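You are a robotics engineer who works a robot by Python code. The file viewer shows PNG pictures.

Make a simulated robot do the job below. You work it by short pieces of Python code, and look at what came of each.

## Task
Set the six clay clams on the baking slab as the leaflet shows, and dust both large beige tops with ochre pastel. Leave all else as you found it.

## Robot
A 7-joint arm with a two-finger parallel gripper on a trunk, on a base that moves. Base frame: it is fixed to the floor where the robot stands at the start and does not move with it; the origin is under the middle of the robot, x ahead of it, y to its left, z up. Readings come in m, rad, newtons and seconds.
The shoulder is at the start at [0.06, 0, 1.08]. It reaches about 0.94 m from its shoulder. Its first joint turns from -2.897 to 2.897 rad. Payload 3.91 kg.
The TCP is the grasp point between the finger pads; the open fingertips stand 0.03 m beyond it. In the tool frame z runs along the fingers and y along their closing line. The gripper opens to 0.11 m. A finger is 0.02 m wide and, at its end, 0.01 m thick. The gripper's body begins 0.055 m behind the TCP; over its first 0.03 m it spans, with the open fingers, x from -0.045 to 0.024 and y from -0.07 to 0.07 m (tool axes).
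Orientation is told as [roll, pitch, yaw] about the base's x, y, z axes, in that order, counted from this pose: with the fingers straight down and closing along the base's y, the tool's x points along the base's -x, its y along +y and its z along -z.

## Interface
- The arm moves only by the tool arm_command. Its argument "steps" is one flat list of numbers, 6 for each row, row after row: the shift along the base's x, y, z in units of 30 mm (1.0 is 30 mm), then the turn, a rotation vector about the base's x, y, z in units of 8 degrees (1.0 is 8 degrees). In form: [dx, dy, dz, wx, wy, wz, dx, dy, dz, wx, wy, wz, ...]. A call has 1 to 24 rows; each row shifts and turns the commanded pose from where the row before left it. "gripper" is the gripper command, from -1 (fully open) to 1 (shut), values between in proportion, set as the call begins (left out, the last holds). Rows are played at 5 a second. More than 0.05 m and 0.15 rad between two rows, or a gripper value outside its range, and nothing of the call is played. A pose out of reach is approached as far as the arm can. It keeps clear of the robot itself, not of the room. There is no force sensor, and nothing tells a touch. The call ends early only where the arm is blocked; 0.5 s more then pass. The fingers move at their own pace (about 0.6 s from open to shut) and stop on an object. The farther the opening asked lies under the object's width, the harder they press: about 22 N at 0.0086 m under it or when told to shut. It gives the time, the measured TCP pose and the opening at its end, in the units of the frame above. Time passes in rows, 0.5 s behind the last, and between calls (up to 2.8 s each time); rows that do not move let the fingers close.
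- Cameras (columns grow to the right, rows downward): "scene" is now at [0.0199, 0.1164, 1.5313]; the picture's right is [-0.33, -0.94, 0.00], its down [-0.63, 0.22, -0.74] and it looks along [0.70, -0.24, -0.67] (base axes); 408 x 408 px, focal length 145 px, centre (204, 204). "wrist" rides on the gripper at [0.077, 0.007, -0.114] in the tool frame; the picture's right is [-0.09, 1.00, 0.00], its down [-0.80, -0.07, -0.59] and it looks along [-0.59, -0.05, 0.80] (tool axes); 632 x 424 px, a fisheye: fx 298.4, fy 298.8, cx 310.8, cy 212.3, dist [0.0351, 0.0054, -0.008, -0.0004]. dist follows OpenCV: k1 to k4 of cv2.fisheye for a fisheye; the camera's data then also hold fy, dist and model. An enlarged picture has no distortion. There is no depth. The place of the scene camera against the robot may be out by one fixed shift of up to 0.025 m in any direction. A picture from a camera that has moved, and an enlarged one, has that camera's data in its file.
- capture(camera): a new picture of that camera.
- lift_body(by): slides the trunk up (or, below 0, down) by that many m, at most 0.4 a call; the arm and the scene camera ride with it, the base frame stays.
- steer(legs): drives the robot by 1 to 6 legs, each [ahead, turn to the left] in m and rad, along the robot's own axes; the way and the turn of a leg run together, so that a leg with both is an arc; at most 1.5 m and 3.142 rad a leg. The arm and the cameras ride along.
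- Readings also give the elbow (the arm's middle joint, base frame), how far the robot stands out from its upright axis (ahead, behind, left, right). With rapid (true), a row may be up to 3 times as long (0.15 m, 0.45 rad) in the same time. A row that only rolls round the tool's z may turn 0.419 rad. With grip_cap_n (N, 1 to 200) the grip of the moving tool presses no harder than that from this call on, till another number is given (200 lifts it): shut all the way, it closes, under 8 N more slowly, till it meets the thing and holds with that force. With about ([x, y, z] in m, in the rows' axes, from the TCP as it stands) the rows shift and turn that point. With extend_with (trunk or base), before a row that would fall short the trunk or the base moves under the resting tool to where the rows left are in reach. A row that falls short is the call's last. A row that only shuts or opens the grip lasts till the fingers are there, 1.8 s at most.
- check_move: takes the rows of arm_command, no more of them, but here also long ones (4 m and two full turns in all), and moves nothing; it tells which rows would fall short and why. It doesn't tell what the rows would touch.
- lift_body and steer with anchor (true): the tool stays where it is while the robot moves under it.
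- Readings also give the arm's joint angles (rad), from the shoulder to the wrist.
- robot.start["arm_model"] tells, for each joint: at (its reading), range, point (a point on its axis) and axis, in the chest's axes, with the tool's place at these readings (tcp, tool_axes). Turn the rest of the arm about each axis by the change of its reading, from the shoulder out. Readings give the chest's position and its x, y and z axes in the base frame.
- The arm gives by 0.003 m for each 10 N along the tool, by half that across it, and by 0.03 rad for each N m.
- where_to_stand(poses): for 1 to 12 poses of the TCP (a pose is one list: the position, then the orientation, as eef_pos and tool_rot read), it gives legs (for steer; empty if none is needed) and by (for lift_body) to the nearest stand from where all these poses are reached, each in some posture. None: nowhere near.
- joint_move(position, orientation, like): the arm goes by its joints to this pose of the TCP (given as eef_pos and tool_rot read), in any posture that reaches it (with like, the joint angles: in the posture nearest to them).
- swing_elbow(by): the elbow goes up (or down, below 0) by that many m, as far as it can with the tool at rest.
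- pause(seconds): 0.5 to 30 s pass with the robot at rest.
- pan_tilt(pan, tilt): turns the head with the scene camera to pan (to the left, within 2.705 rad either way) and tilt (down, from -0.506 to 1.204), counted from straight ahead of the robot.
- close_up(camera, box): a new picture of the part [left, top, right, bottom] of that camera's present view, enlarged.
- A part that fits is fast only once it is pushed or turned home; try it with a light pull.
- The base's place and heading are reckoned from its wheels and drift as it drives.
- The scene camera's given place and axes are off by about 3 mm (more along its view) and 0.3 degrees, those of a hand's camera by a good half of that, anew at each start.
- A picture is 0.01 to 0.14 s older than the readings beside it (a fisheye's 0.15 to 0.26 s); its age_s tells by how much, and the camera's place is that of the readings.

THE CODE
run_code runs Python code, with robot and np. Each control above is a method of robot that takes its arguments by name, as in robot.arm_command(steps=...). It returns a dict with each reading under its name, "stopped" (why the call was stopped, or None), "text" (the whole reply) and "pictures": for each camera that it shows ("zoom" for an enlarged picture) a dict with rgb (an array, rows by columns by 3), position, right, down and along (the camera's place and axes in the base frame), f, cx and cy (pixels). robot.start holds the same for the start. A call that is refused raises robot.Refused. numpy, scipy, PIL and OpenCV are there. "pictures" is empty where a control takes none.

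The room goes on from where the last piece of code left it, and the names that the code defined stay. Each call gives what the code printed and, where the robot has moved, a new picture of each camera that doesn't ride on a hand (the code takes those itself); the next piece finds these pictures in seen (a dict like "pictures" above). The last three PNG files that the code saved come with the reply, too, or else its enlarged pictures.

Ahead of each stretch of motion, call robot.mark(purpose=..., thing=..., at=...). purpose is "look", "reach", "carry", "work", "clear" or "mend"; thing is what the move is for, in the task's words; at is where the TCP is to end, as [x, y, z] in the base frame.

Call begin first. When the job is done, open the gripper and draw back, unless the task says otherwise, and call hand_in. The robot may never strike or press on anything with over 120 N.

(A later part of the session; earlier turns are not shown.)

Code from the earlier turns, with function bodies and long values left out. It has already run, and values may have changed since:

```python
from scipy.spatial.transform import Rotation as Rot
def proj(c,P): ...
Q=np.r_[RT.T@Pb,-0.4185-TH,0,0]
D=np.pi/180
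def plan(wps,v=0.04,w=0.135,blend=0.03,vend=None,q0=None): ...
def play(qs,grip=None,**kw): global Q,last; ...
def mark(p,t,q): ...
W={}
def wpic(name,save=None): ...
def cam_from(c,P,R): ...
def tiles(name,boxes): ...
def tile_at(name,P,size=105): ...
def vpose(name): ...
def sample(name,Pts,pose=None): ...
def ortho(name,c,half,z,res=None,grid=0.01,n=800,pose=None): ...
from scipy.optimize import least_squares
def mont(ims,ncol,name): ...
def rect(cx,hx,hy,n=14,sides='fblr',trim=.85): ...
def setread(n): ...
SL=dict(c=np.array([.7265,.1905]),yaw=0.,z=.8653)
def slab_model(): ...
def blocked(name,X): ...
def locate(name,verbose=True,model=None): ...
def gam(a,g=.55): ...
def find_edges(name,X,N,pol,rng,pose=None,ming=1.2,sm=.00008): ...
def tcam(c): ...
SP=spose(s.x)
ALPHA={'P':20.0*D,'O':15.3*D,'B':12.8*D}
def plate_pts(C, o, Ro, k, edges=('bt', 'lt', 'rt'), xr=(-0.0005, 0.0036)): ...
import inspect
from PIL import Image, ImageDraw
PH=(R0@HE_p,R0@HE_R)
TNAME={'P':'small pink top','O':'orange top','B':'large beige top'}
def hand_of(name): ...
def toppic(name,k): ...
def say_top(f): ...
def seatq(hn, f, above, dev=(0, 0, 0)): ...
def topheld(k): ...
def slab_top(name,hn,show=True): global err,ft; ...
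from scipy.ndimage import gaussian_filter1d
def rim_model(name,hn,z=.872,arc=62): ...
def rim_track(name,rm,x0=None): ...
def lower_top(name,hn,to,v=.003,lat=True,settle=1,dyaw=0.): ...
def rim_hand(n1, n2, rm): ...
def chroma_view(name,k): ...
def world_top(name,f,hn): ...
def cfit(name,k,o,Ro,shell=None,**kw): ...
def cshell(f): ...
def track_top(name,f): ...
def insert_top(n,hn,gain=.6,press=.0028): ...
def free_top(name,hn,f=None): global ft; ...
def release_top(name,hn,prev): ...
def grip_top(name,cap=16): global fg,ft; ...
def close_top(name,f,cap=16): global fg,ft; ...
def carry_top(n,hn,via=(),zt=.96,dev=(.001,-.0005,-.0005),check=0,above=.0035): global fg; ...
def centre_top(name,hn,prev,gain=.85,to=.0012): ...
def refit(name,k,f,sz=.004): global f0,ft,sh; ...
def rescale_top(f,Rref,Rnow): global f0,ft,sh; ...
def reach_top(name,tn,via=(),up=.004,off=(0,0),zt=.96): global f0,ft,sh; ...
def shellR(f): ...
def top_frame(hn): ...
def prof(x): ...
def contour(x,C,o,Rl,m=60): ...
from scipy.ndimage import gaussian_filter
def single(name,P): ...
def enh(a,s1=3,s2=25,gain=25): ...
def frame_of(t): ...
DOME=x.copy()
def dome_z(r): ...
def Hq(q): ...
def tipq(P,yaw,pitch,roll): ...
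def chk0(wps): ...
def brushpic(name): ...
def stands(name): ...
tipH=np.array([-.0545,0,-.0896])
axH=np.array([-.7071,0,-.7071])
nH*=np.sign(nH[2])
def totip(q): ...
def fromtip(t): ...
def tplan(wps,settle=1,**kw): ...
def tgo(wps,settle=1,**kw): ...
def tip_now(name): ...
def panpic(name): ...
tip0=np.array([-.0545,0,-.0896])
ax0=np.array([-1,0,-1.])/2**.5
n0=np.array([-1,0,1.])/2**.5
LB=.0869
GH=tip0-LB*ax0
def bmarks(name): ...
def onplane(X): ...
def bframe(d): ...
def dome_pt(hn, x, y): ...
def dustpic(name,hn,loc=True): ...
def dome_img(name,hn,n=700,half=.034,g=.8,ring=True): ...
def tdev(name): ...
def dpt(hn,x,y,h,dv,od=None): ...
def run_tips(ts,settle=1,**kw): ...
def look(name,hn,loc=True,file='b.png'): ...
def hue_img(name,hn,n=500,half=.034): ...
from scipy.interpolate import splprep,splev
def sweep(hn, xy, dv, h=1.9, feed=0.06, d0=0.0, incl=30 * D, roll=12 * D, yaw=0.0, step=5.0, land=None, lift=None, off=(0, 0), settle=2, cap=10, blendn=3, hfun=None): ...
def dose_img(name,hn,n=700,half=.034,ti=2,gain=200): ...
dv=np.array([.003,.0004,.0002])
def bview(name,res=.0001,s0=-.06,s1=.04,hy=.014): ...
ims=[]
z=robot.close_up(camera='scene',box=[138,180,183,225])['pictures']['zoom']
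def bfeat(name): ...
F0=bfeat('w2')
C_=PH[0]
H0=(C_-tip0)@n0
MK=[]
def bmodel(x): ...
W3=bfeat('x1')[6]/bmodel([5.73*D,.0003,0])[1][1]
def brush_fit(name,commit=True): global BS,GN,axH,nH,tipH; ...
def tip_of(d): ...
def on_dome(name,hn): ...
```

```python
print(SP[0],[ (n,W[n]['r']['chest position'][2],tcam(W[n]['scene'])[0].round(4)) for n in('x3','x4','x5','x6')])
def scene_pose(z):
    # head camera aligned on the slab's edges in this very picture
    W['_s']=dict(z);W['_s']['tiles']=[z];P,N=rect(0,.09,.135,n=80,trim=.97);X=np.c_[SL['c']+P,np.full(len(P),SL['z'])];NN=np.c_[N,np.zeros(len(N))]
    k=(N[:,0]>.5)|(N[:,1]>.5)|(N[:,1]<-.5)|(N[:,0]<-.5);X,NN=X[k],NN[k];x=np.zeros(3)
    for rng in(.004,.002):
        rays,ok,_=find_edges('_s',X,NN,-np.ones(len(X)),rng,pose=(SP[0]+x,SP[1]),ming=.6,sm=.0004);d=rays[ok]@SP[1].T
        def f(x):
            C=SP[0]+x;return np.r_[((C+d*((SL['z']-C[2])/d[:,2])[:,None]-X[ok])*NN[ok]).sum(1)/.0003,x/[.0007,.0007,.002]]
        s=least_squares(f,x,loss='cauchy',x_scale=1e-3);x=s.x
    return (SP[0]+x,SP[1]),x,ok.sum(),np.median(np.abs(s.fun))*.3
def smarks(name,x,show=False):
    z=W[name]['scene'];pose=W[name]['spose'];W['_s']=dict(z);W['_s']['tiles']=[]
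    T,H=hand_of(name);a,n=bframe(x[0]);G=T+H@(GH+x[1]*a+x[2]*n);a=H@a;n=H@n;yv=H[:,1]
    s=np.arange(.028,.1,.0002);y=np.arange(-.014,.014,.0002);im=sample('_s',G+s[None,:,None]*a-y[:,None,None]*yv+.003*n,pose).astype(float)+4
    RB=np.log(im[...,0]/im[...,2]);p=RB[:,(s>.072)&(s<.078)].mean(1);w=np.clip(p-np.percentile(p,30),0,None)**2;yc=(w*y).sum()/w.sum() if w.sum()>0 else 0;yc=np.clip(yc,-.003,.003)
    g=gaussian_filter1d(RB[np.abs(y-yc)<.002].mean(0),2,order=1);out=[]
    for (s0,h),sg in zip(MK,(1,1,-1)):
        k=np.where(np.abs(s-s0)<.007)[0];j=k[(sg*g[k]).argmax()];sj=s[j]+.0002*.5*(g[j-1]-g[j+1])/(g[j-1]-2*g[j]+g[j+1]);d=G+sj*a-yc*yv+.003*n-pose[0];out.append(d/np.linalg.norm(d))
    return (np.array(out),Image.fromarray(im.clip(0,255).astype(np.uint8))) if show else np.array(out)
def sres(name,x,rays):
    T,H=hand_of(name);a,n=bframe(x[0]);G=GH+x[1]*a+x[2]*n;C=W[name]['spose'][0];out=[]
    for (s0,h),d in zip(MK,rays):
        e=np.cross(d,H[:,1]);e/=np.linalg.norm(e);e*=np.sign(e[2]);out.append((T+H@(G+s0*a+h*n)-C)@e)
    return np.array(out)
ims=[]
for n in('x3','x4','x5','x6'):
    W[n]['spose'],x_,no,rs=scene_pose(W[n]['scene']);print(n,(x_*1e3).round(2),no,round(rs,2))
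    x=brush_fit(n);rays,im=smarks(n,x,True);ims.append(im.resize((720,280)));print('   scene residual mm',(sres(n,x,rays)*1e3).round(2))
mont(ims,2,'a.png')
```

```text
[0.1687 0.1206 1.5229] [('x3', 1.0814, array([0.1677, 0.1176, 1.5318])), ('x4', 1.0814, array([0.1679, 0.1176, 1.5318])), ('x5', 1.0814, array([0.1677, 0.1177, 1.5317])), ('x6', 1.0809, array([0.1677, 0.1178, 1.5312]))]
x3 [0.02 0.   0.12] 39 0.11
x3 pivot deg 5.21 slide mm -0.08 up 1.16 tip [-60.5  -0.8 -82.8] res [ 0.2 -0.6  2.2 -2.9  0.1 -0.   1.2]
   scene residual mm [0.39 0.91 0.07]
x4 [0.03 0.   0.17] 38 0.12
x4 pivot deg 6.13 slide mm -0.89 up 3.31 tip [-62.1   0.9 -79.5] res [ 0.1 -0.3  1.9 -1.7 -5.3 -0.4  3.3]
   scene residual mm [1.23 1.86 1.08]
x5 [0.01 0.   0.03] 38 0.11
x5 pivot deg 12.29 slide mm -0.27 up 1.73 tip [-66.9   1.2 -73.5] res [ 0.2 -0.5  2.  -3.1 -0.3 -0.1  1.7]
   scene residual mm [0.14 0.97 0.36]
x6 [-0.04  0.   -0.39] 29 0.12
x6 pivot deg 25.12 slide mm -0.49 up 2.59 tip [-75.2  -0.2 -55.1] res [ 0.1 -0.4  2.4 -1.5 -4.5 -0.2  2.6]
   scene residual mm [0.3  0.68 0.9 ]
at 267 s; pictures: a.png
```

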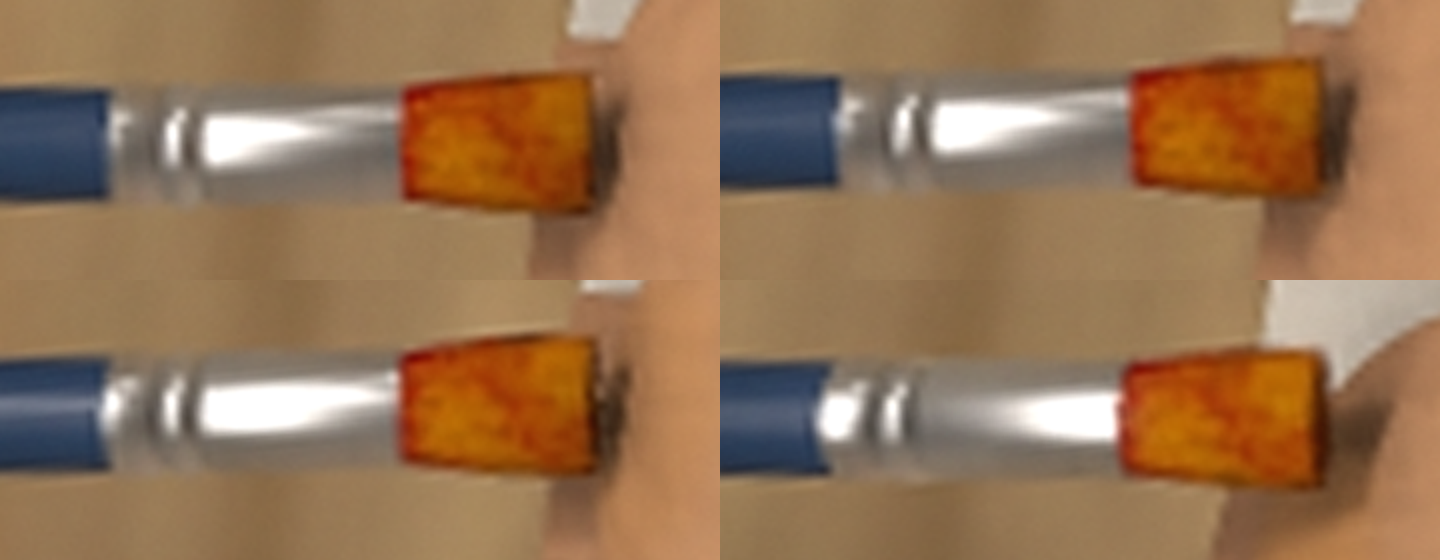

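```python
def brush_fit2(name,x0=None):
    global tipH,axH,nH,BS
    m=bfeat(name);x=np.array(BS if x0 is None else x0,float)
    def fw(x):
        s_,sc=bmodel(x);return np.r_[(s_-m[:3]+[0,0,.0007])/[.0001,.0001,.0003],(sc[0]*F0[4]*1.035-m[4])/.0002,x[1]/.002,(x[2]-.001)/.0012]
    x=least_squares(fw,x,x_scale=[.01,.001,.001],loss='soft_l1').x
    for _ in range(2):
        rays=smarks(name,x);s=least_squares(lambda x:np.r_[fw(x),(sres(name,x,rays)-[0,.0006,0])/.0003],x,x_scale=[.01,.001,.001],loss='soft_l1');x=s.x
    a,n=bframe(x[0]);G=GH+x[1]*a+x[2]*n;sc=bmodel(x)[1];y3=C_[1]+(m[5]-C_[1])/sc[1];y1=C_[1]+(m[3]-C_[1])/sc[0];yt=y3+(y3-y1)*.16
    tipH,axH,nH,BS=G+LB*a+[0,yt,0],a,n,x
    print(name,'pivot deg %.2f slide mm %.2f up %.2f'%(x[0]/D,x[1]*1e3,x[2]*1e3),'tip',(tipH*1e3).round(1),'res',s.fun.round(1))
TF={hn:top_frame(hn) for hn in('BM','FL')};TF0=dict(TF)
def top_frame(hn): return TF[hn]
def near_brush(name,X):
    C,R=vpose(name);T,H=hand_of(name);a=H@axH;tp=T+H@tipH;m=np.zeros(len(X),bool)
    for s in np.arange(-.07,.003,.002):
        Y=tp+s*a-C;d=(X-C)/np.linalg.norm(X-C,axis=1)[:,None];m|=np.linalg.norm(np.cross(d,Y),axis=1)<.0085
    return m
def fit_beige(name,hn,x0=None,commit=True,show=None):
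    C,R=vpose(name);o0,R0_=TF0[hn];c0=o0+R0_@[-.03275,0,0];Ra=Rot.from_euler('y',-ALPHA['B']).as_matrix()
    def pose(x):
        Rr=Rot.from_euler('xyz',x[3:]).as_matrix();Rl=Rr@R0_;return c0+x[:3]-Rl@[-.03275,0,0],Rl
    x=np.array(TX.get(hn,np.zeros(6)) if x0 is None else x0,float)
    v=dict(W[name]);v['tiles']=[]
    for tl in W[name]['tiles']:
        a=tl['rgb'].astype(np.float32)+6;tl=dict(tl);tl['rgb']=np.repeat(np.clip(40+200*np.log(a[...,0]/a[...,2]),0,255)[...,None],3,2).astype(np.uint8);v['tiles'].append(tl)
    W['_c']=v
    for rng in(.004,.002,.001,.0006):
        o,Rl=pose(x);P,N=contour(DOME,C,o,Rl,80);k=~((P[:,0]>-.012)&(np.abs(P[:,1])<.018))&(P[:,0]>-.05);P,N=P[k],N[k]
        P2,N2,E=plate_pts(C,o,Rl@Ra,'B');P=np.r_[P,P2@Ra.T];N=np.r_[N,N2@Ra.T];X=o+P@Rl.T
        k=~near_brush(name,X);P,N,X=P[k],N[k],X[k]
        rays,ok,_=find_edges('_c',X,N@Rl.T,-np.ones(len(X)),rng,ming=3.);d=rays[ok]@R.T
        def f(x,raw=False):
            o,Rl=pose(x);Y=o+P[ok]@Rl.T-C;r=((d*(Y*d).sum(1)[:,None]-Y)*(N[ok]@Rl.T)).sum(1)
            return r if raw else np.r_[r/max(.0003,rng/5),x[:3]/[.002,.002,.0005],x[3:]/[.02,.02,.3]]
        x=least_squares(f,x,loss='cauchy',x_scale=[1e-3]*3+[.02]*3).x
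    o,Rl=pose(x);print('   ',hn,'centre moved mm',(x[:3]*1e3).round(1),'roll/pitch/yaw',(x[3:]/D).round(1),'n',ok.sum(),'res %.2f'%(np.median(np.abs(f(x,True)))*1e3))
    if commit: TX[hn]=x;TF[hn]=(o,Rl)
    if show is not None:
        im=ortho(name,c0[:2]+[.005,0],.042,.885,n=700,grid=None)[0];dr=ImageDraw.Draw(im);X=o+P@Rl.T;Y=C+(X-C)*((.885-C[2])/(X[:,2]-C[2]))[:,None]
        for p in Y: px=(c0[1]+.042-p[1])/.084*700;py=(c0[0]+.047-p[0])/.084*700;dr.ellipse([px-1,py-1,px+1,py+1],fill=(0,150,0))
        show.append(im)
TX={};ims=[]
BS=np.array([.09,0,.001])
for n in('x3','x4','x5','x6'):
    brush_fit2(n);fit_beige(n,'BM',x0=[.001,-.001,0,0,0,9*D] if n=='x6' else None,show=ims);on_dome(n,'BM')
mont(ims,2,'a.png')
```

```text
x3 pivot deg 5.27 slide mm 0.14 up 0.67 tip [-60.4  -0.8 -83.3] res [ 0.5 -1.   4.2  0.7  0.1 -0.3  0.5  0.3 -0.6]
    BM centre moved mm [0.4 0.2 0.4] roll/pitch/yaw [-1.4 -1.5 -2.9] n 53 res 0.09
    tip on dome [13.8  2.1] z 14.6 h 0.8
x4 pivot deg 7.05 slide mm 0.21 up 0.42 tip [-62.    0.8 -81.4] res [ 0.6 -1.   4.2  0.5  0.1 -0.5  0.1  0.4 -0.2]
    BM centre moved mm [-0.5  0.2  1.7] roll/pitch/yaw [-4.8 -1.2 -3. ] n 53 res 0.07
    tip on dome [13.9  2. ] z 13.4 h -0.3
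x5 pivot deg 12.44 slide mm -0.06 up 1.06 tip [-66.8   1.2 -74. ] res [ 0.5 -1.   4.1  0.6 -0.   0.  -0.5  0.3  0.3]
    BM centre moved mm [-0.6 -0.   0.2] roll/pitch/yaw [-2.5 -2.5 -2.7] n 46 res 0.07
    tip on dome [16.7  1.2] z 14.3 h 1.5
x6 pivot deg 25.21 slide mm -0.38 up 1.83 tip [-75.1  -0.2 -55.7] res [ 0.7 -1.5  3.9  1.3 -0.2  0.7 -0.2 -0.9  2. ]
    BM centre moved mm [ 1.3 -0.8  0.3] roll/pitch/yaw [-0.  -0.4  9.1] n 53 res 0.03
    tip on dome [ 2.4 15.1] z 20.2 h 6.8
at 267 s; pictures: a.png
```

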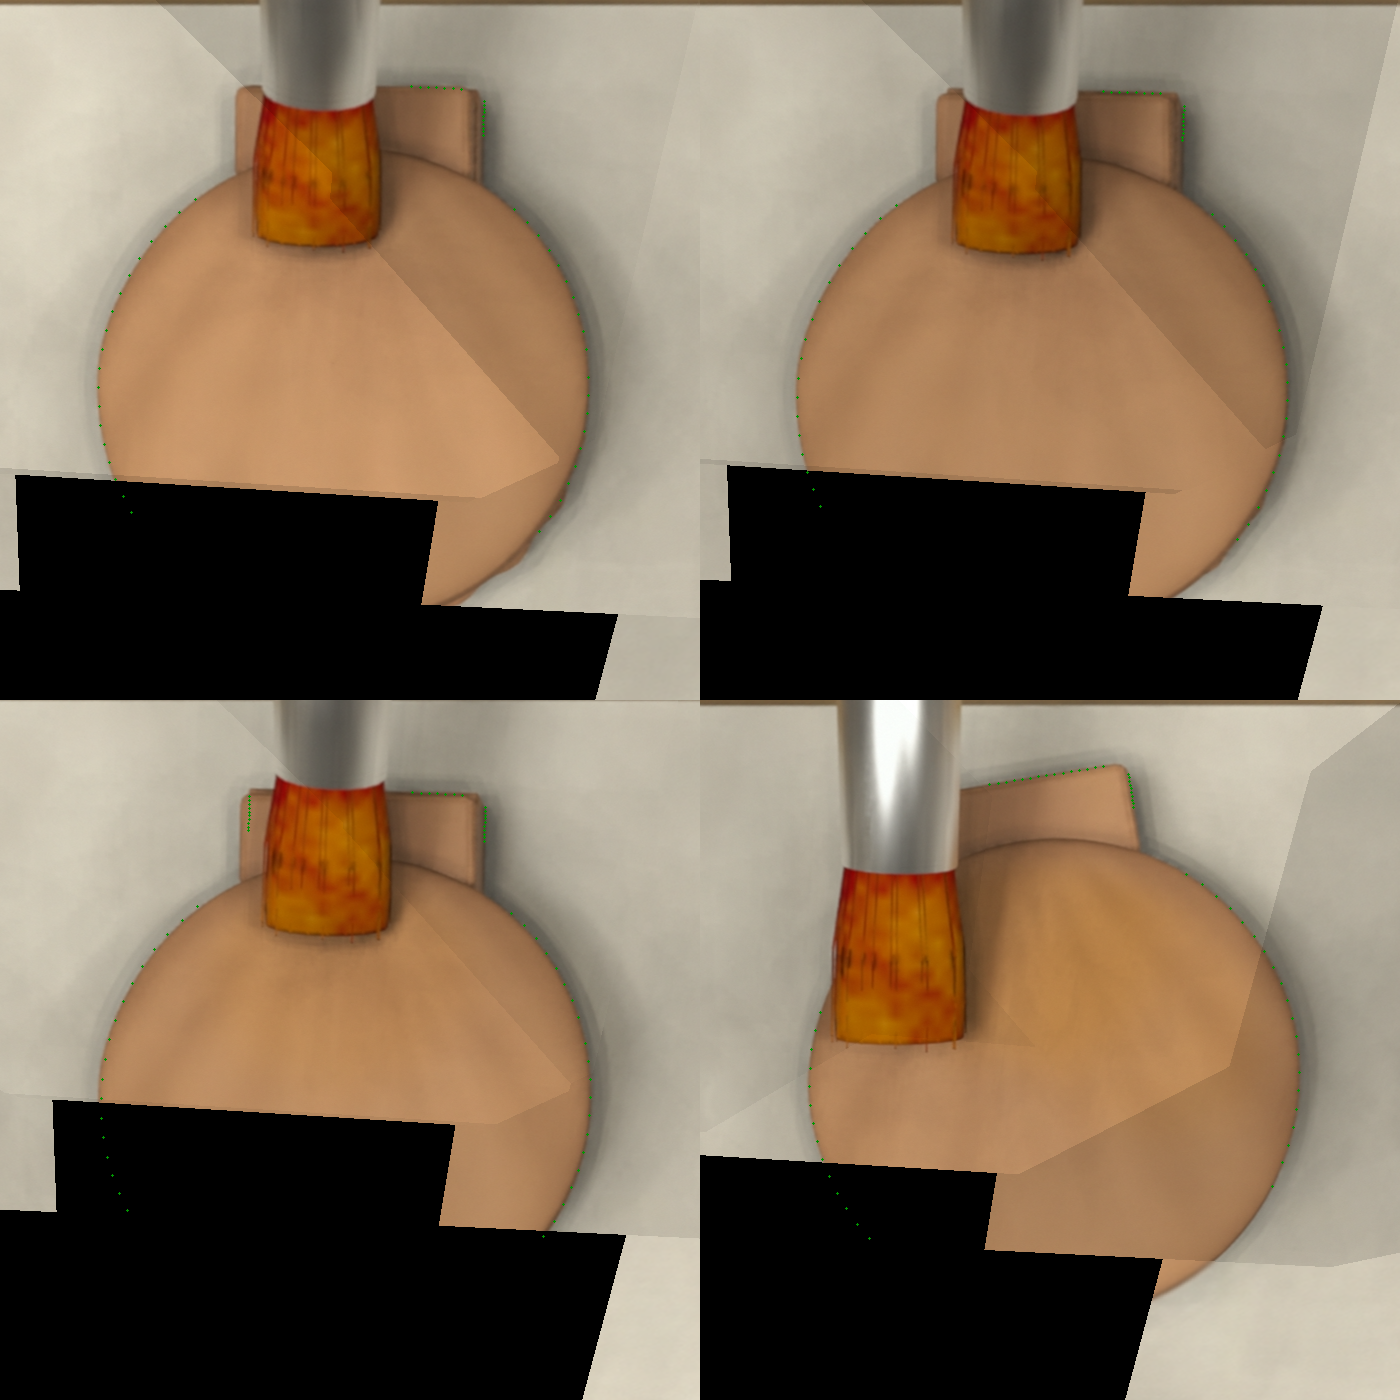

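```python
src=inspect.getsource(brush_fit2).replace('+[0,0,.0007]','-[0,0,.0007]');exec(src)
src=inspect.getsource(fit_beige).replace('x[:3]/[.002,.002,.0005],x[3:]/[.02,.02,.3]','x[:3]/[.002,.002,.0001],x[3:]/[.002,.003,.3]');exec(src)
brush_fit2('x6');fit_beige('x6','BM');on_dome('x6','BM')
def look(name,hn,fit=True,file='b.png'):
    wpic(name);setread(name);W[name]['held']=((-.02,-.009,.02),(.085,.009,.092))
    tiles(name,[[245,0,365,115],[250,75,370,190]]);tile_at(name,dome_pt(hn,.004,0)[0]-[0,0,.006],150)
    tiles(name,[[x,y,x+135,y+130] for y in(0,115) for x in(10,130,360,485)]+[[250,115,385,245]]);locate(name)
    box=[146,200,184,238] if hn=='BM' else [126,217,164,255]
    z=robot.close_up(camera='scene',box=box)['pictures']['zoom'];W[name]['scene']=z;W[name]['spose']=scene_pose(z)[0]
    brush_fit2(name)
    if fit: fit_beige(name,hn)
    on_dome(name,hn);print('    tip dev mm',(tdev(name)*1e3).round(1))
    mont([dome_img(name,hn),Image.fromarray(z['rgb']).resize((700,700),Image.LANCZOS)],2,file);dose_img(name,hn).save('a.png')
def contact_pose(hn,x,y,d,dh,dv,incl,roll,yaw=0.,box=1.):
    P_,n_=dome_pt(hn,x*1e-3,y*1e-3);q=np.array([0,0,0,yaw,45*D-d-incl,roll]);H=Hq(q);a,n=bframe(d)
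    t=abs(n_@H[:,1]);side=(7*t-.56 if t>.16 else 21.5*t*t)*box
    h=3.2*abs(n_@(H@n))+.2+side+dh;q[:3]=P_+n_*h*1e-3-dv-H@tip_of(d);return q
def hover_pose(hn,p0,p1,dv,incl=33*D,roll=12*D,up=6.5,**kw):
    e=np.array(p1,float)-p0;e/=np.linalg.norm(e);q=contact_pose(hn,p0[0],p0[1],BS[0],0,dv,incl,roll,**kw);q[0]-=.007;q[2]+=(up-2)*1e-3;return q
def to_hover(hn,q,first=()):
    q0=first[-1] if len(first) else Q;t0=totip(q0);b=totip(q);zt=max(dome_pt(hn,-.009,0)[0][2]+.009,b[2])
    wps=[np.r_[t0[:2],max(zt,t0[2]),t0[3:]],np.r_[b[:2],zt,b[3:]],b]
    return list(first)+[fromtip(t) for t in plan(wps,q0=t0,v=.016,w=.12,blend=.01)][1 if len(first) else 0:]
def stroke_qs(hn,xy,dv,dh=-.4,feed=.05,incl=33*D,roll=12*D,step=5.,**kw):
    xy=np.array(xy,float);tck,u=splprep(xy.T,s=0,k=min(2,len(xy)-1));P=np.array(splev(np.linspace(0,1,300),tck)).T
    S=np.r_[0,np.cumsum(np.linalg.norm(np.diff(P,axis=0),axis=1))];n=int(np.ceil(S[-1]/step));ss=np.linspace(0,S[-1],n+1)
    P=np.c_[np.interp(ss,S,P[:,0]),np.interp(ss,S,P[:,1])]
    qs=[contact_pose(hn,p[0],p[1],BS[0]+feed*s*D,dh,dv,incl+(0 if 1 else 0),roll,**kw) for p,s in zip(P,ss)]
    a=qs[0].copy();a[0]-=.0035;a[2]+=.0008
    return [a]+qs
dv=np.array([.002,.0003,0.]);xy=[(-19,0),(-3,0),(13,0)]
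mark('work',TNAME['B'],stroke_qs('BM',xy,dv)[-1])
qs=to_hover('BM',hover_pose('BM',xy[0],xy[1],dv));play(qs+[qs[-1]],grip_cap_n=14);look('x7','BM')
```

```text
x6 pivot deg 25.83 slide mm -0.32 up 1.32 tip [-75.3  -0.2 -55.3] res [ 0.4 -0.5  0.4  1.2 -0.2  0.3 -0.3 -0.6  2.4]
    BM centre moved mm [ 1.5 -0.8  0. ] roll/pitch/yaw [ 0.  -0.   9.1] n 52 res 0.04
    tip on dome [ 1.8 15.1] z 20.8 h 7.4
t 267.9 cmd [0.8006 0.1749 0.9772] [  0.  -13.8  12. ] | meas-cmd mm [ 1.9 -2.  -2.3] rot mrad [-3.3  0.4  7.2] grip 0.0114 stopped None
   joints [-0.351, 0.668, -0.178, 1.574, 0.424, 0.668, -0.105] elbow [0.4586 0.0874 1.3567] chest z 1.0809
x7 dev [ 5.42 -0.48 -4.19 -1.31 -0.48  6.66] read [ 2.4 -2.  -1.4 -4.  -1.   7.5] sd [0.26 0.28 0.14] res mm 0.034 {'edge': 59}
x7 pivot deg 26.11 slide mm -0.24 up 0.73 tip [-75.3  -0.4 -55.5] res [ 0.5 -0.2  0.1  0.8 -0.1 -0.2 -0.9  0.6  1.7]
    BM centre moved mm [ 2.9 -2.6 -3.5] roll/pitch/yaw [ 0.  -0.   8.2] n 62 res 0.07
    tip on dome [-26.    0.9] z 17.9 h 9.7
    tip dev mm [ 5.4 -1.  -4.2]
at 268 s; pictures: scene, b.png, a.png
```

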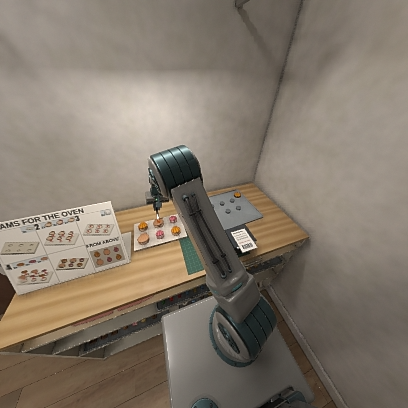

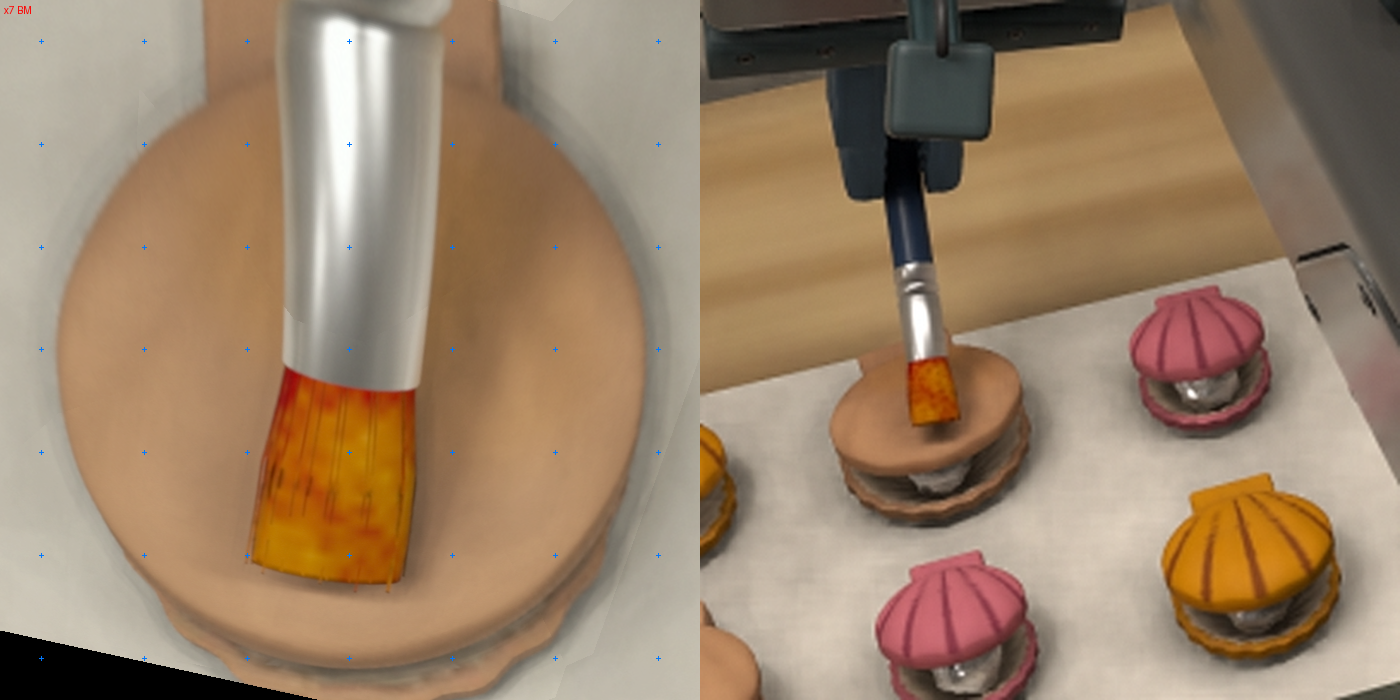

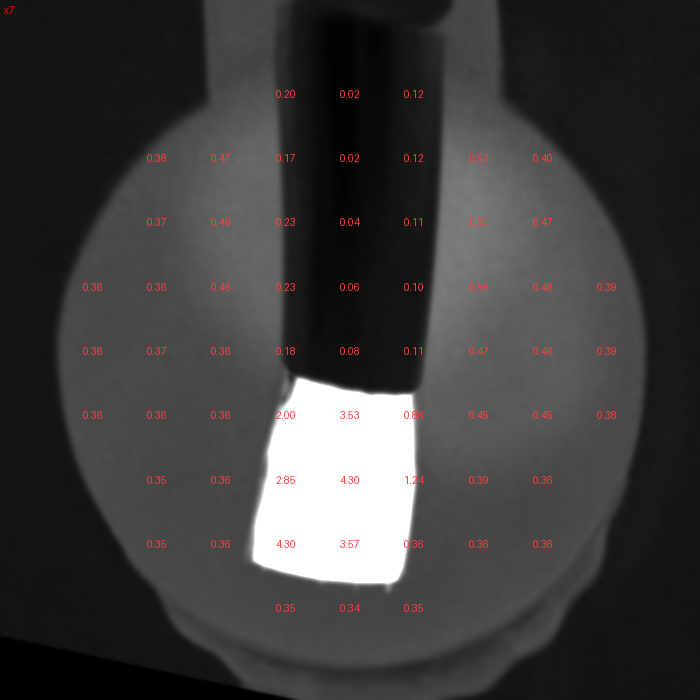

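```python
fit_beige('x6','BM',x0=[.0015,-.0008,0,0,0,9.1*D])
look('x7','BM',fit=False);fit_beige('x7','BM',commit=False)
dvm=tdev('x7');dv=np.array([dvm[0]*.5+.001,dvm[1]*.5,max(-.0005,dvm[2]*.3)]);print(dv)
if abs(dvm[2])<.003:
    qs=[Q.copy()]+stroke_qs('BM',xy,dv);print((np.array([totip(q)[:3] for q in qs])).round(4))
    mark('work',TNAME['B'],qs[-1]);play(qs+[qs[-1]]*3);look('x8','BM',fit=False);fit_beige('x8','BM',commit=False)
```

```text
BM centre moved mm [ 1.5 -0.8  0. ] roll/pitch/yaw [ 0.  -0.   9.1] n 53 res 0.04
x7 dev [ 5.41 -0.47 -4.19 -1.34 -0.48  6.68] read [ 2.4 -2.  -1.4 -4.  -1.   7.5] sd [0.26 0.28 0.14] res mm 0.035 {'edge': 60}
x7 pivot deg 26.08 slide mm -0.24 up 0.79 tip [-75.3  -0.3 -55.5] res [ 0.5 -0.3  0.1  0.9 -0.1 -0.2 -0.9  0.6  1.6]
    tip on dome [-24.2  -0.8] z 14.7 h 5.4
    tip dev mm [ 5.4 -1.  -4.2]
    BM centre moved mm [ 2.9 -2.6 -3.5] roll/pitch/yaw [ 0.  -0.   8.2] n 62 res 0.07
[ 0.0037 -0.0005 -0.0005]
at 268 s; pictures: b.png, a.png
```

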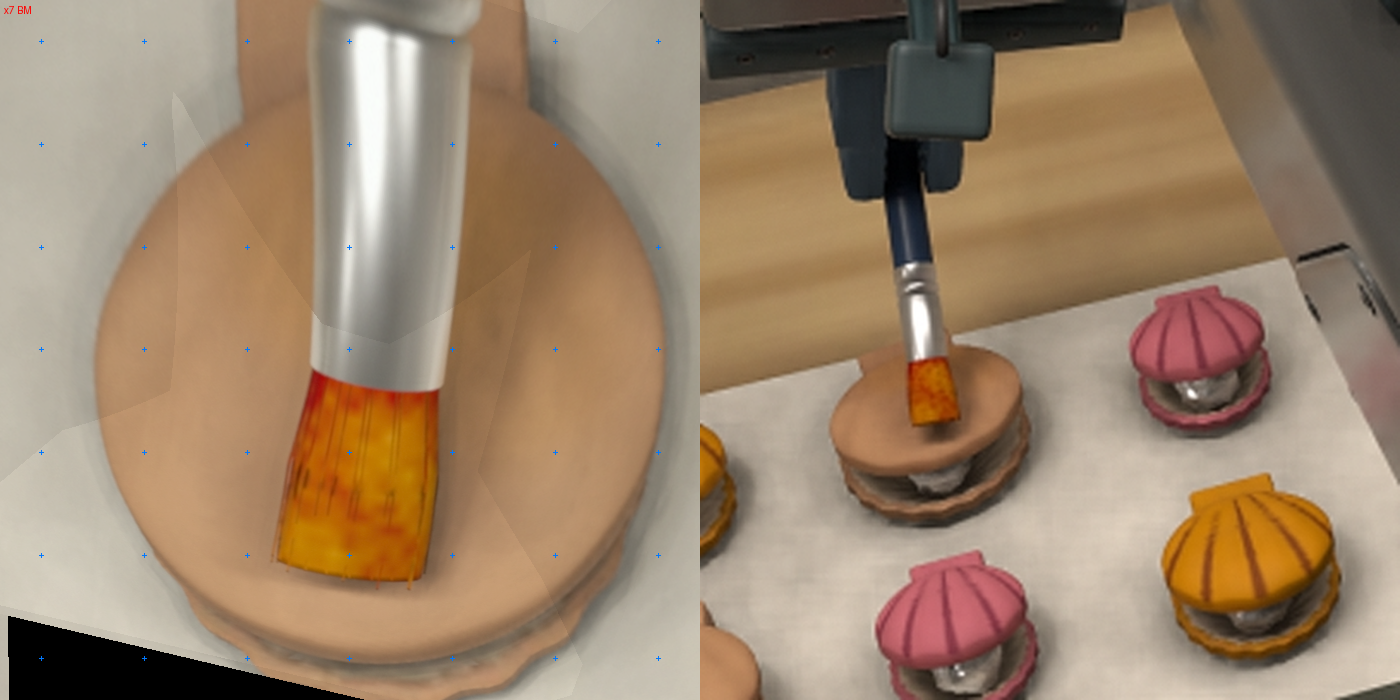

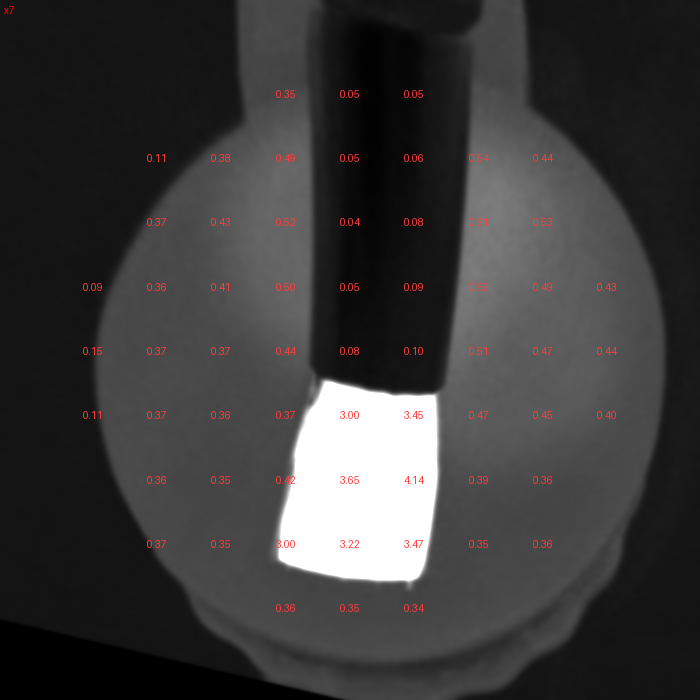

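```python
def edges_dbg(name,file='a.png'):
    X,N,pol,tag=slab_model();vis=~blocked(name,X);X,N,pol=X[vis],N[vis],pol[vis];rays,ok,o=find_edges(name,X,N,pol,.004)
    for nm,d in(('back',(1,0)),('front',(-1,0)),('left',(0,1)),('right',(0,-1))):
        k=ok&(N[:,:2]@d>.5);print(nm,k.sum(),(o[k]*1e3).round(1))
    im=gam(W[name]['rgb'],.9).resize((1264,848),Image.LANCZOS);dr=ImageDraw.Draw(im)
    for p,k in zip(proj(cam_from(W[name],*vpose(name)),X),ok): dr.ellipse([2*p[0]-2,2*p[1]-2,2*p[0]+2,2*p[1]+2],fill=(0,200,0) if k else (255,0,0))
    im.save(file)
edges_dbg('x7');setread('x7');edges_dbg('x7','b.png');fit_beige('x7','BM',commit=False)
```

```text
back 31 [-0.   0.   0.   0.   0.   0.   0.   0.   0.   0.   0.  -0.   0.   0.
 -0.  -0.  -0.  -0.  -0.  -0.  -0.  -0.  -0.  -0.  -0.   0.  -0.  -0.1
 -0.  -0.1 -0. ]
front 0 []
left 4 [-0.   0.   0.1  0.1]
right 24 [-0.2 -0.3 -0.2 -0.2 -0.1 -0.1 -0.1 -0.  -0.1  0.  -0.  -0.   0.1  0.
  0.   0.   0.1  0.1  0.1  0.1  0.2  0.2  0.2  0.2]
back 32 [-1.6 -1.6 -1.6 -1.6 -1.6 -1.6 -1.6 -1.6 -1.6 -1.6 -1.6 -1.6 -1.6 -1.7
 -1.7 -1.7 -1.7 -1.7 -1.8 -1.7 -1.8 -1.8 -1.8 -1.8 -1.8 -1.7 -1.8 -1.8
 -1.8 -1.9 -1.8 -1.8]
front 0 []
left 5 [0.8 0.7 0.8 0.9 1. ]
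right 24 [2.8 2.8 2.9 2.9 3.  2.9 3.  3.  3.1 3.1 3.1 3.1 3.1 3.1 3.2 3.2 3.2 3.2
 3.3 3.3 3.3 3.4 3.4 3.4]
    BM centre moved mm [-0.6 -4.1 -0.1] roll/pitch/yaw [-0.  -0.   8.2] n 62 res 0.08
at 268 s; pictures: a.png, b.png
```

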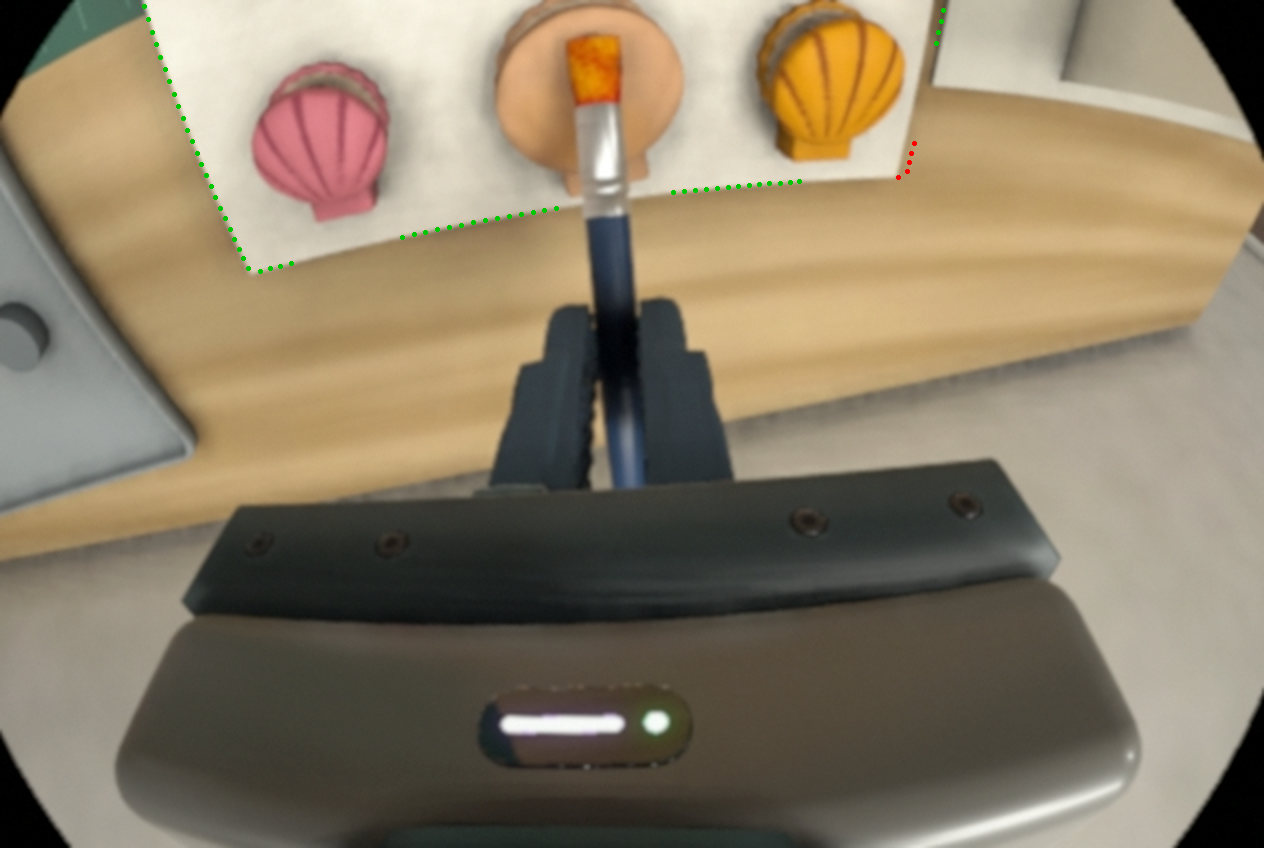

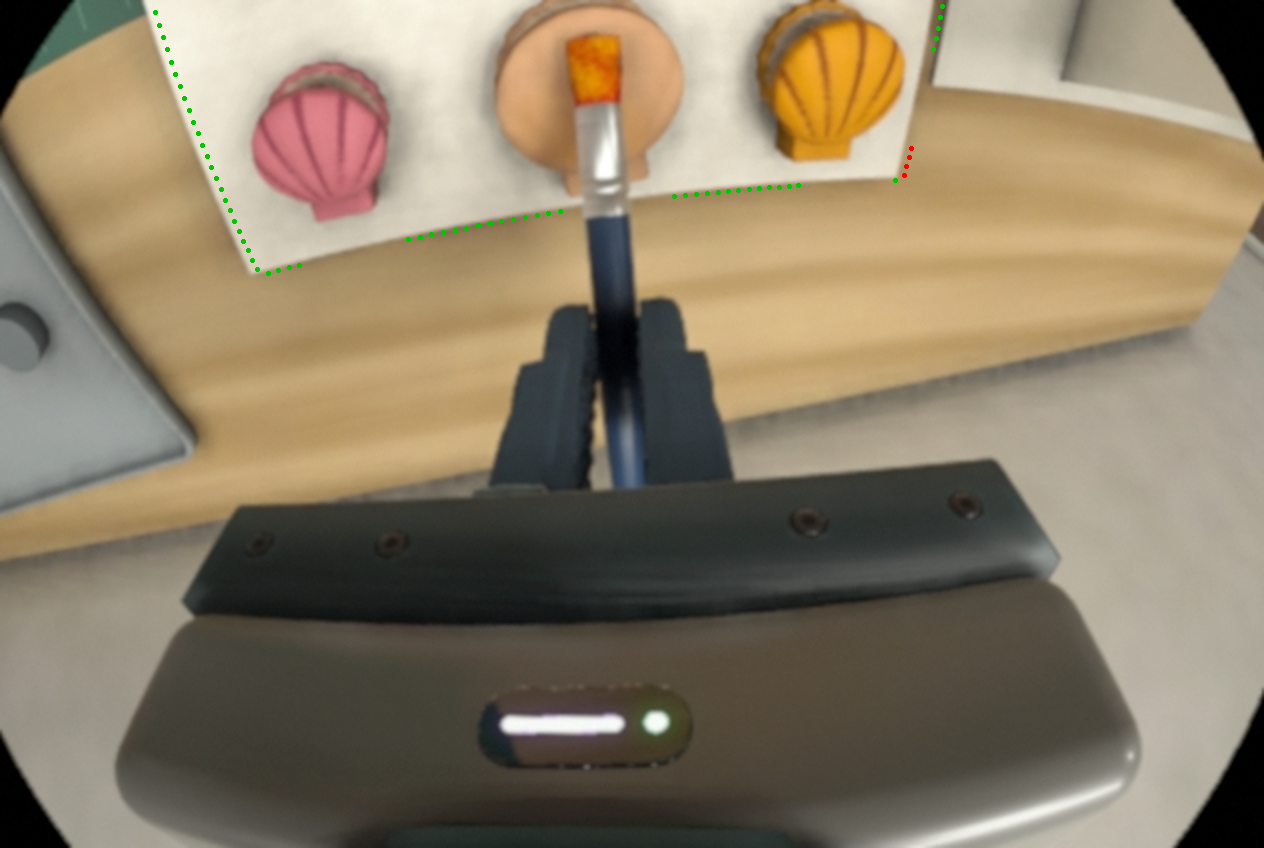

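```python
src=inspect.getsource(locate).replace("rd=np.mean(reading_dev(name),0);d=v.get('dev',rd).copy()","rd=np.mean(reading_dev(name),0)+[0,.0018,0,0,0,.002];d=rd.copy()").replace("((.003,.0004),","((.005,.0006),(.0025,.0003),").replace("find_edges(name,X,N,pol,rng)","find_edges(name,X,N,pol,rng,ming=3.)")
exec(src)
locate('x7');brush_fit2('x7');fit_beige('x7','BM');on_dome('x7','BM');dvm=tdev('x7');print(dvm*1e3)
dv=np.array([dvm[0]*.5+.001,dvm[1]*.5,max(-.0005,dvm[2]*.3)]);print(dv)
if abs(dvm[2])<.0025 and abs(TX['BM'][2])<.001:
    qs=[Q.copy()]+stroke_qs('BM',xy,dv);print((np.array([totip(q)[:3] for q in qs])).round(4))
    mark('work',TNAME['B'],qs[-1]);play(qs+[qs[-1]]*2);look('x8','BM',fit=False);fit_beige('x8','BM',commit=False)
```

```text
x7 dev [ 3.59  1.45 -0.35 -0.48  1.76  7.16] read [ 2.4 -0.2 -1.4 -4.  -1.   9.5] sd [0.23 0.3  0.12] res mm 0.038 {'edge': 66}
x7 pivot deg 27.09 slide mm 0.17 up -2.02 tip [-75.3  -0.4 -56.8] res [ 3.6 -0.3 -0.1  0.1  0.1 -2.5  0.4  2.   2.9]
    BM centre moved mm [ 1.1 -0.6  0. ] roll/pitch/yaw [ 0.  -0.1  8.2] n 62 res 0.08
    tip on dome [-25.7   1. ] z 17.1 h 8.7
[ 3.3797  0.9906 -0.254 ]
[ 0.0027  0.0005 -0.0001]
[[0.7408 0.1863 0.9051]
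 [0.7429 0.1865 0.9026]
 [0.7464 0.1865 0.9018]
 [0.7517 0.1873 0.9024]
 [0.7569 0.188  0.9024]
 [0.762  0.1888 0.9018]
 [0.767  0.1896 0.9007]
 [0.7718 0.1903 0.8991]
 [0.7765 0.191  0.897 ]
 [0.781  0.1917 0.8943]]
t 270.3 cmd [0.8371 0.1803 0.9693] [  0.  -16.7  12. ] | meas-cmd mm [ 3.3 -1.3 -1.1] rot mrad [ 2.5 -1.7  6.7] grip 0.0114 stopped None
   joints [-0.335, 0.744, -0.168, 1.463, 0.428, 0.649, -0.106] elbow [0.4779 0.088  1.3336] chest z 1.0809
x8 dev [ 2.09  0.42 -0.23  1.35 -3.14  9.08] read [ 2.9  0.5 -0.   1.5 -2.7  9.7] sd [0.21 0.31 0.13] res mm 0.017 {'edge': 57}
x8 pivot deg 26.06 slide mm -0.34 up 1.44 tip [-75.4  -0.3 -54.9] res [-0.2 -0.   0.1  0.8 -0.2  0.4 -1.4 -0.5  0.7]
    tip on dome [13.9 -0.3] z 15.8 h 2.0
    tip dev mm [ 2.2  0.  -0.4]
    BM centre moved mm [ 1.6 -0.5  0. ] roll/pitch/yaw [ 0.  -0.   8.1] n 45 res 0.07
at 270 s; pictures: scene, b.png, a.png
```

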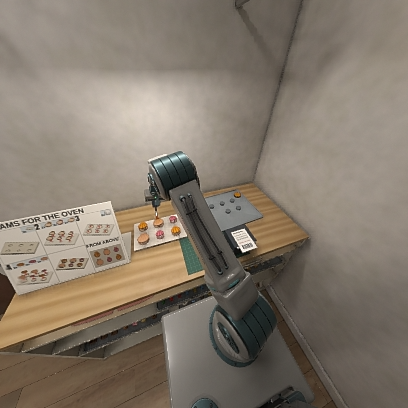

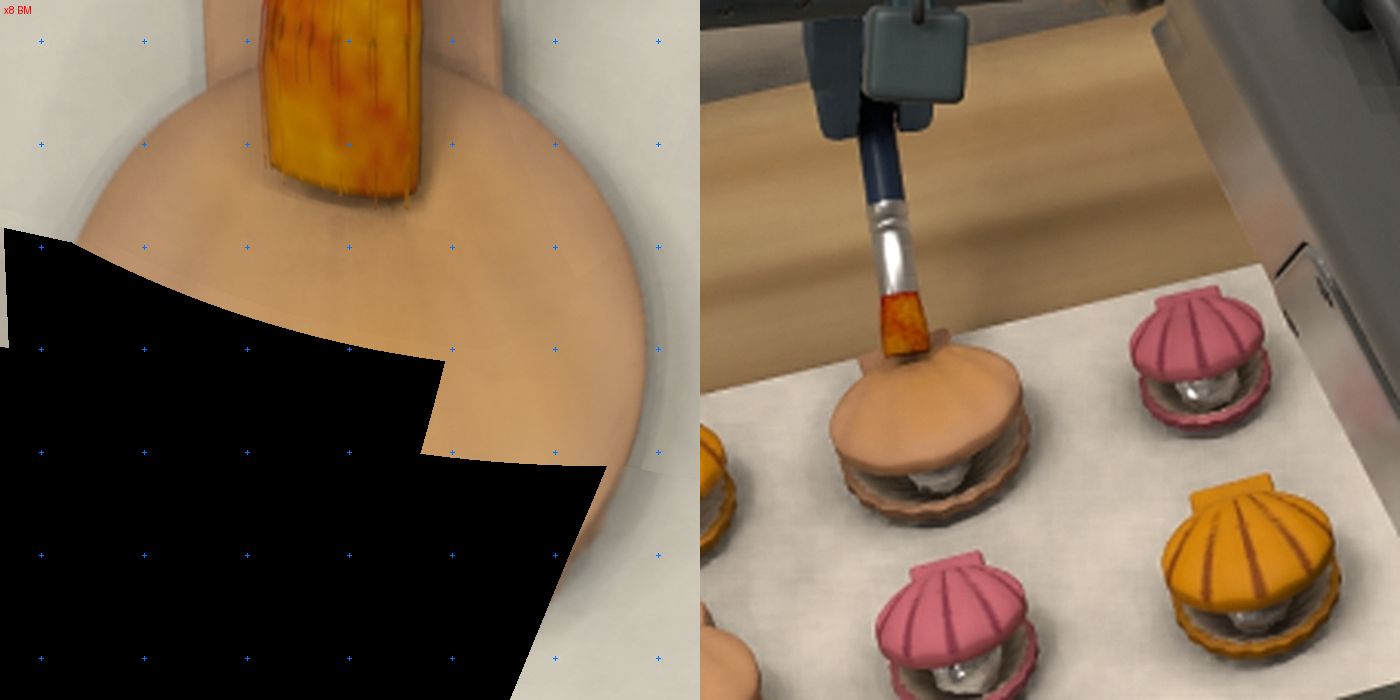

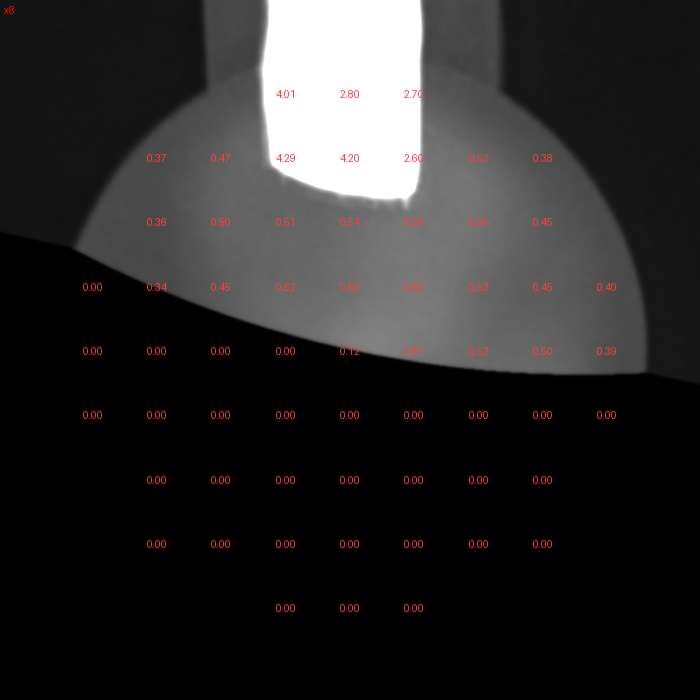

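```python
def scene_dose(name,hn,n=500,half=.034,z=None,ret=False):
    z=z or W[name]['scene'];pose=W[name]['spose'] if name else scene_pose(z)[0];W['_s']=dict(z);W['_s']['tiles']=[]
    o,Rl=top_frame(hn);s=half-(np.arange(n)+.5)/n*2*half;X,Y=np.meshgrid(s,s,indexing='ij');r=np.minimum(np.hypot(X,Y),.029)
    a=sample('_s',o+np.stack([X-.03275,Y,dome_z(r)],-1)@Rl.T,pose).astype(np.float32)+1;a=gaussian_filter(a,(3,3,0))
    c=np.log(a[...,1]/a[...,2]);import matplotlib
    im=Image.fromarray((matplotlib.colormaps['viridis'](np.clip((c-.25)/1.0,0,1))[...,:3]*255).astype(np.uint8));d=ImageDraw.Draw(im);d.text((4,4),str(name)+' '+hn,fill=(255,0,0))
    for x in np.arange(-.025,.0251,.00625):
        for y in np.arange(-.025,.0251,.00625):
            if np.hypot(x,y)<.0275: px,py=(half-y)/2/half*n,(half-x)/2/half*n;d.text((px-10,py-5),'%.2f'%c[int(py),int(px)],fill=(255,255,255))
    return im
try:
    import matplotlib
except Exception as e:
    print('no mpl')
    exec(inspect.getsource(scene_dose).replace(";import matplotlib","").replace("(matplotlib.colormaps['viridis'](np.clip((c-.25)/1.0,0,1))[...,:3]*255).astype(np.uint8)","cv2.applyColorMap((np.clip((c-.25)/1.0,0,1)*255).astype(np.uint8),cv2.COLORMAP_VIRIDIS)[...,::-1].copy()"))
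mont([scene_dose(n,'BM') for n in('x4','x5','x6','x7','x8')]+[Image.fromarray(W['x8']['scene']['rgb']).resize((500,500))],3,'a.png')
ims=[]
for n in('x6','x7','x8'): ims.append(smarks(n,[26*D,-.0003,.0013],True)[1].resize((720,280)));print(n,(sres(n,[26*D,-.0003,.0013],smarks(n,[26*D,-.0003,.0013]))*1e3).round(2),(bfeat(n)*1e3).round(2))
mont(ims,2,'b.png')
```

```text
no mpl
x6 [-0.05  0.48  0.8 ] [-43.21  -0.71  30.38  -0.91  12.4   -2.5   17.59]
x7 [1.12 2.03 1.64] [-43.19  -0.74  30.46  -0.9   12.44  -2.66  16.89]
x8 [-0.52  0.37  0.15] [-43.2   -0.66  30.71  -0.88  12.5   -2.61  16.99]
at 270 s; pictures: a.png, b.png
```

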